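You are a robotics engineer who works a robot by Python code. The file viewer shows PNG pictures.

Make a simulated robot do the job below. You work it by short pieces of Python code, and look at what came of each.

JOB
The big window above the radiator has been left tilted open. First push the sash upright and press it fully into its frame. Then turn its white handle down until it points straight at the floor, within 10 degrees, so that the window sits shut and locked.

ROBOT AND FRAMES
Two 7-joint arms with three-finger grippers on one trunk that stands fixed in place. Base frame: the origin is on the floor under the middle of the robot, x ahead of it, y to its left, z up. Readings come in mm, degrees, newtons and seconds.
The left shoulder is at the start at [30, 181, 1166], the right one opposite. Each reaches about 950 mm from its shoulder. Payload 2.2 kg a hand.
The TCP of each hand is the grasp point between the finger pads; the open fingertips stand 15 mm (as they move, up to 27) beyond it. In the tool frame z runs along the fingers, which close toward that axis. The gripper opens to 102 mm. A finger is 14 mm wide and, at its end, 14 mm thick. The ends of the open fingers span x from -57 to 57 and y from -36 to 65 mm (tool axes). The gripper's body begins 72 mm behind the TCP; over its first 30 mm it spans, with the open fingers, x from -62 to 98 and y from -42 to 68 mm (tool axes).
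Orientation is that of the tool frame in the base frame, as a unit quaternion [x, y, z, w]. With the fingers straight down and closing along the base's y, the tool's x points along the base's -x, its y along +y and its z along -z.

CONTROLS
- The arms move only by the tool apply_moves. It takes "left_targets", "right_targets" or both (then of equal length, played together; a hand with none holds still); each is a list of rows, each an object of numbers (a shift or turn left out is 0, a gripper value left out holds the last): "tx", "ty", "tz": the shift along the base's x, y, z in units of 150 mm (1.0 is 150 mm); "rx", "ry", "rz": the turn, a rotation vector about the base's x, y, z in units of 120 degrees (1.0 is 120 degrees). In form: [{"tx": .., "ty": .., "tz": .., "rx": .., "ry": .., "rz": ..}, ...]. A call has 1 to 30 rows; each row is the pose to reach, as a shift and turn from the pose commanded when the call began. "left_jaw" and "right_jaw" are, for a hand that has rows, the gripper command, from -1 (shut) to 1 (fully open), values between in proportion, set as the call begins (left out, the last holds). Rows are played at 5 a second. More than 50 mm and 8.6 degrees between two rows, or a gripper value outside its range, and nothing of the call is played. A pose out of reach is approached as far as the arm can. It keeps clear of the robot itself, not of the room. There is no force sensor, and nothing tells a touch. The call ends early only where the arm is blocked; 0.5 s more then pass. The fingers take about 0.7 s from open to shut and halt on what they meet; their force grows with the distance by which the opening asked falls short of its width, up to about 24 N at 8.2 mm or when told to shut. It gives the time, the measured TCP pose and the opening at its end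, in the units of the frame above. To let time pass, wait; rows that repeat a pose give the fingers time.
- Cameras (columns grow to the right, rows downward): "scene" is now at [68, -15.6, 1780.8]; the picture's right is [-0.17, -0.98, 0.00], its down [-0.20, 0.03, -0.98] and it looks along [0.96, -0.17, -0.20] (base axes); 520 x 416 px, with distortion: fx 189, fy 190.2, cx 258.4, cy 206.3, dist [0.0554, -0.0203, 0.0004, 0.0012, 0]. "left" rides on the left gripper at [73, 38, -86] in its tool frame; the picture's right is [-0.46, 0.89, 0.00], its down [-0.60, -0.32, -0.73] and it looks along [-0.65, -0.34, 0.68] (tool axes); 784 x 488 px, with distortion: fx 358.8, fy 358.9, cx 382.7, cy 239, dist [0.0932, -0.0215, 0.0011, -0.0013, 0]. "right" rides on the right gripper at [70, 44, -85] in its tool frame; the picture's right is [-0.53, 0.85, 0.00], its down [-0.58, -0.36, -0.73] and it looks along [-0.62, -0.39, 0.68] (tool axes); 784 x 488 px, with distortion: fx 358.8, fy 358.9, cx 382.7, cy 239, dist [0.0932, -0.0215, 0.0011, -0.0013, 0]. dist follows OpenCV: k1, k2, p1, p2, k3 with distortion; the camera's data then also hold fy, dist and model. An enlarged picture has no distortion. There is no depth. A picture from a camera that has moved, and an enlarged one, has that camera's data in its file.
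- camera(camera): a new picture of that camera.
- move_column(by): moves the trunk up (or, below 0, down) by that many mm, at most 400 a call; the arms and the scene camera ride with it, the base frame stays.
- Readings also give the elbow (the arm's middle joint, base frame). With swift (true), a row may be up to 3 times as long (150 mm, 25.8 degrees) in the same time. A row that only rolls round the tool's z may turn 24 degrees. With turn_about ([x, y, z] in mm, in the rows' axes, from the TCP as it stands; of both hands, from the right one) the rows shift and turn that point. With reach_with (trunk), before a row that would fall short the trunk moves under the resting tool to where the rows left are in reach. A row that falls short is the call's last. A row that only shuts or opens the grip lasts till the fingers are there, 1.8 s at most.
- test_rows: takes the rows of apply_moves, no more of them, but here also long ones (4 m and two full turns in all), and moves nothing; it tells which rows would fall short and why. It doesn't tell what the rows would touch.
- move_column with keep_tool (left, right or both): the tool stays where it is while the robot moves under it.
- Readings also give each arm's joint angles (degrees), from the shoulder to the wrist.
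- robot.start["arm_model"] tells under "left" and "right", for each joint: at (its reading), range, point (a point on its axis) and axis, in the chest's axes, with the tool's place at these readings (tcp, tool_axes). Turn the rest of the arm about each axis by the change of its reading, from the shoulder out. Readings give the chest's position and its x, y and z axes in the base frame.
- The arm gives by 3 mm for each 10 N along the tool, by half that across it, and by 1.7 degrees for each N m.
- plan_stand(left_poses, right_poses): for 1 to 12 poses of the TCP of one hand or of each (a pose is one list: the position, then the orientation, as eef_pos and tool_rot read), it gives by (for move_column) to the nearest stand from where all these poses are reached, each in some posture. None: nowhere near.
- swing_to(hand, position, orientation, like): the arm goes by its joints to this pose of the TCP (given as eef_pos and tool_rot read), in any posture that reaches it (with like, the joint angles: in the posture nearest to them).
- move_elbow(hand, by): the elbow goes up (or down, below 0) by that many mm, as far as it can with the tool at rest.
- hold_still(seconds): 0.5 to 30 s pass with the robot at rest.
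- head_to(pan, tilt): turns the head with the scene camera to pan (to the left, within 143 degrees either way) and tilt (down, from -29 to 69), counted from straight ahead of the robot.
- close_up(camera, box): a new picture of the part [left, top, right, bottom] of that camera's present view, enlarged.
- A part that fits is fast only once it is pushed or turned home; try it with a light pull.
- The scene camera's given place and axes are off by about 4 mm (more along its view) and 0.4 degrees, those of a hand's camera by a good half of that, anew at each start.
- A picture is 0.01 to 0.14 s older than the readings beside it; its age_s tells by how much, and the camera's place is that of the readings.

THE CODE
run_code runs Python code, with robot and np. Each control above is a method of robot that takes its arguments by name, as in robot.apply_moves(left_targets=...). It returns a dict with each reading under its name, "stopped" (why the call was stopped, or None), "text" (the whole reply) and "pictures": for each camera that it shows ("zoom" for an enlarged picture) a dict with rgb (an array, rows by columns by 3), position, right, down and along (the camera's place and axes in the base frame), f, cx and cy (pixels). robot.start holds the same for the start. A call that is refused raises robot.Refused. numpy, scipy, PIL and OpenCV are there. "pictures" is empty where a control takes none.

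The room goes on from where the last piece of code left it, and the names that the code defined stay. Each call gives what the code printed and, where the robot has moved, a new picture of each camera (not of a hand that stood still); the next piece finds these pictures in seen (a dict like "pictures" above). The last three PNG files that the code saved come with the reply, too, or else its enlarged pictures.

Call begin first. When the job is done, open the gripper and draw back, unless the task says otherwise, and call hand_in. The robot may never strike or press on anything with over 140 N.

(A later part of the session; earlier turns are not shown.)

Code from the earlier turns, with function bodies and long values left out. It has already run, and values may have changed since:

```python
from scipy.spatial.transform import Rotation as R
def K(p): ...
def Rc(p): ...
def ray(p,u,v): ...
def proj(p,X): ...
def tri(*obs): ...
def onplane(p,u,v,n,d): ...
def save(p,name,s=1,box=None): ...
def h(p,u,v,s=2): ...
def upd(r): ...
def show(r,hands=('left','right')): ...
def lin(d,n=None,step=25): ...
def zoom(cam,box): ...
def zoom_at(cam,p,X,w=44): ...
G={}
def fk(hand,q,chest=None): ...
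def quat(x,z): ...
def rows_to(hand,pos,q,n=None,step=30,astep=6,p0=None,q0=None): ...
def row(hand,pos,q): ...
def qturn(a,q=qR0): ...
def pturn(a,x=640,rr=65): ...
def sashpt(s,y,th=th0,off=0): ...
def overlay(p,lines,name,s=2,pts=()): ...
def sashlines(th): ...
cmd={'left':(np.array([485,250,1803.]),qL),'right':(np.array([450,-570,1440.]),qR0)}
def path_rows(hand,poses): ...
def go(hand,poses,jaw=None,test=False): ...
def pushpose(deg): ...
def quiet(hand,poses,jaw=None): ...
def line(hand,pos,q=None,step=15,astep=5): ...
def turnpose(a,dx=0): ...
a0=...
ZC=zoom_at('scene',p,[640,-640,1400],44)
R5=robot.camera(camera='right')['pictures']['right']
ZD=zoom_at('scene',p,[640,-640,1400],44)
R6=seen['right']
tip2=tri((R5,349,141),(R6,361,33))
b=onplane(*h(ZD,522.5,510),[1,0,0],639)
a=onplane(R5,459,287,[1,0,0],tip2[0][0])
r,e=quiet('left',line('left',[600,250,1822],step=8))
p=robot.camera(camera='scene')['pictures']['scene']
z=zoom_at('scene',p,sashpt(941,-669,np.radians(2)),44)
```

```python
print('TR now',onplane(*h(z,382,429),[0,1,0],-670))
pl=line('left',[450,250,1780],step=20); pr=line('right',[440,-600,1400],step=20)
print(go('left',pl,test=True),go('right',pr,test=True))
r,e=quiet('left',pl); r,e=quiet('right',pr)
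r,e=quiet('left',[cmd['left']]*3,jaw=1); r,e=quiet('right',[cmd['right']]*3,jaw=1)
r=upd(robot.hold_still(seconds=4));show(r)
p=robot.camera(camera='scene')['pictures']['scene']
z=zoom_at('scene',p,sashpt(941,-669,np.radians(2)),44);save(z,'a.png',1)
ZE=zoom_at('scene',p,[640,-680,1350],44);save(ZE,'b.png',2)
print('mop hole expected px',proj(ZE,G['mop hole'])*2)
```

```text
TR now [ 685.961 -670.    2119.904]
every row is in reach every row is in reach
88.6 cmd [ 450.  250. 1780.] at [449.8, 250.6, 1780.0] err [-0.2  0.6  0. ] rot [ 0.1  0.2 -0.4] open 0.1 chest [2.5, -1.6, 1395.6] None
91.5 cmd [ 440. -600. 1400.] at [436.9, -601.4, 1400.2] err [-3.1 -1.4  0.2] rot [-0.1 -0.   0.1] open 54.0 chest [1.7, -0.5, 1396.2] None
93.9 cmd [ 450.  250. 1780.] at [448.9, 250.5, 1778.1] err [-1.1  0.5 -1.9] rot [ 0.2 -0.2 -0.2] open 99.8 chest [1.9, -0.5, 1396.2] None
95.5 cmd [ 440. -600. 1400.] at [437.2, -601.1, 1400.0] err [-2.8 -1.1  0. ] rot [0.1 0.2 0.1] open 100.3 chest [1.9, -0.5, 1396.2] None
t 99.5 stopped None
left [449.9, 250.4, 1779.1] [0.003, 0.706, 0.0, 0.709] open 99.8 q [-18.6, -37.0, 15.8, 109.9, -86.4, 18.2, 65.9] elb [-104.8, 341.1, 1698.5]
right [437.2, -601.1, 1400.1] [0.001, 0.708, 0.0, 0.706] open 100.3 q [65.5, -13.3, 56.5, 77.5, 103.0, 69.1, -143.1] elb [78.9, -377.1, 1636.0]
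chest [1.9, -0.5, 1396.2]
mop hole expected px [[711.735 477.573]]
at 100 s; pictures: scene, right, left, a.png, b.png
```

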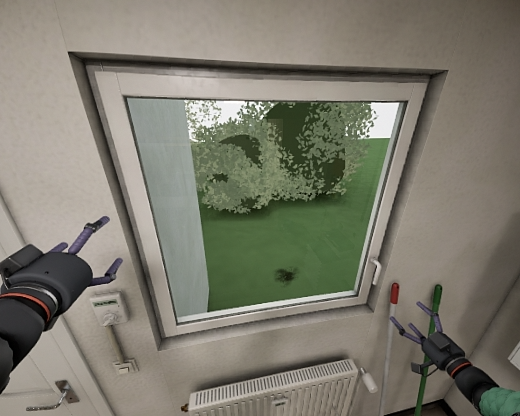

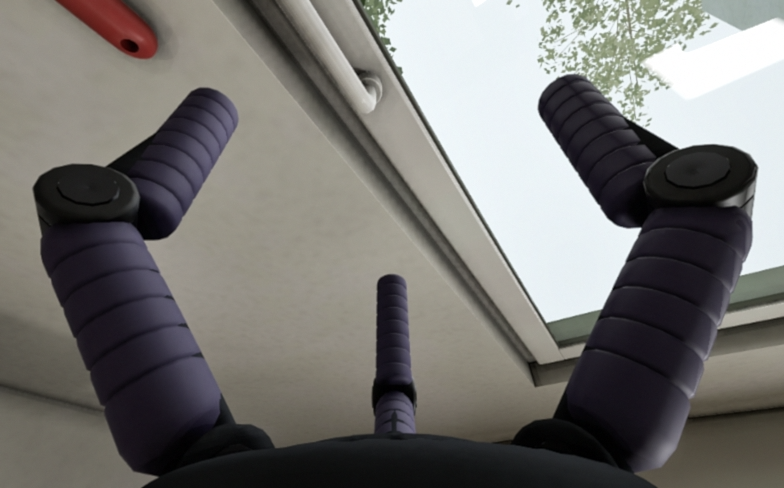

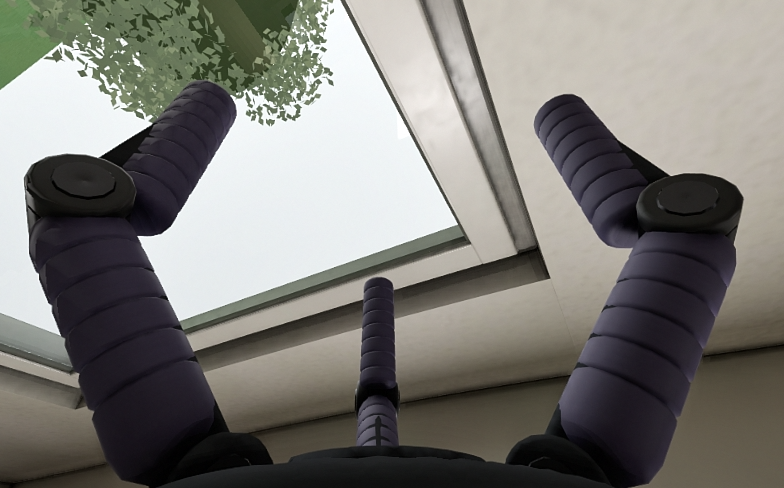

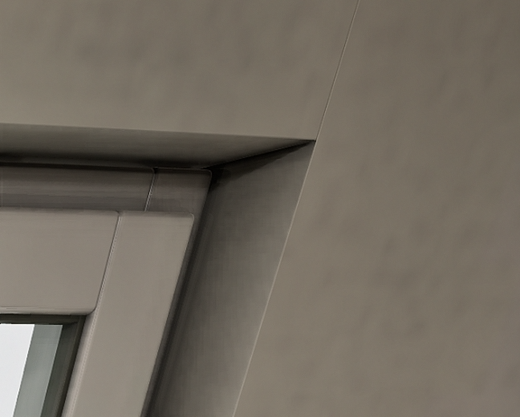

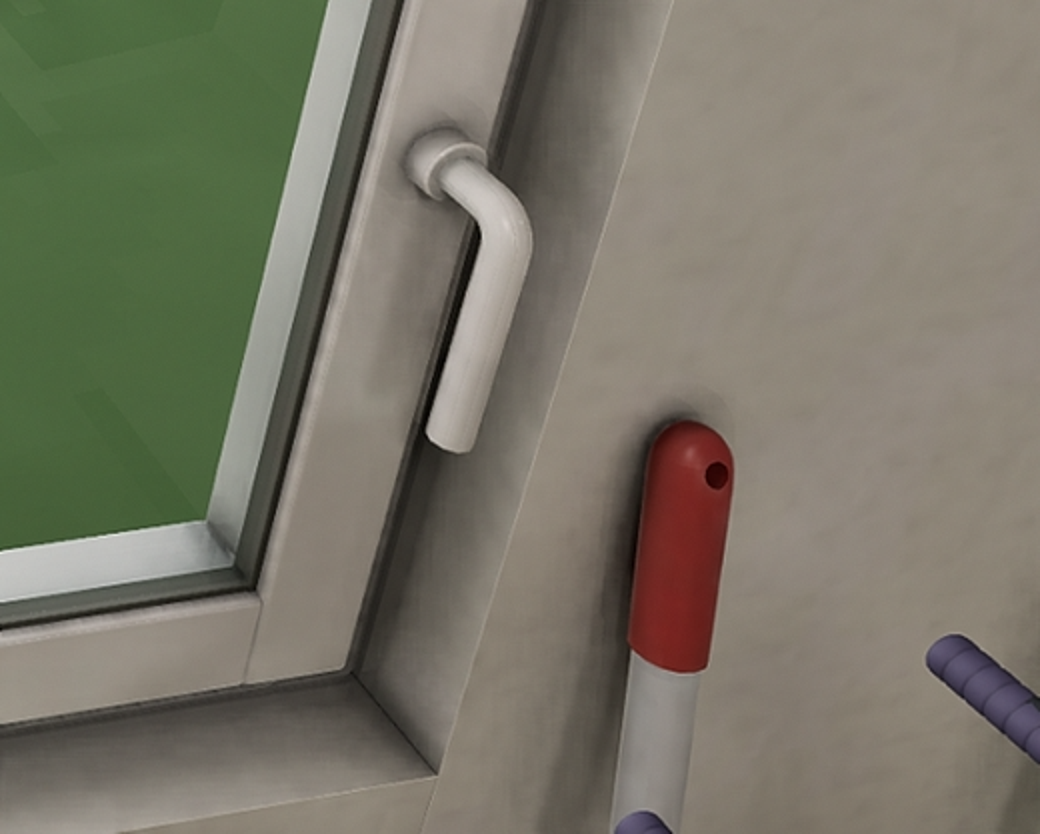

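Request:
hand_in()

```text
Handed in.
```

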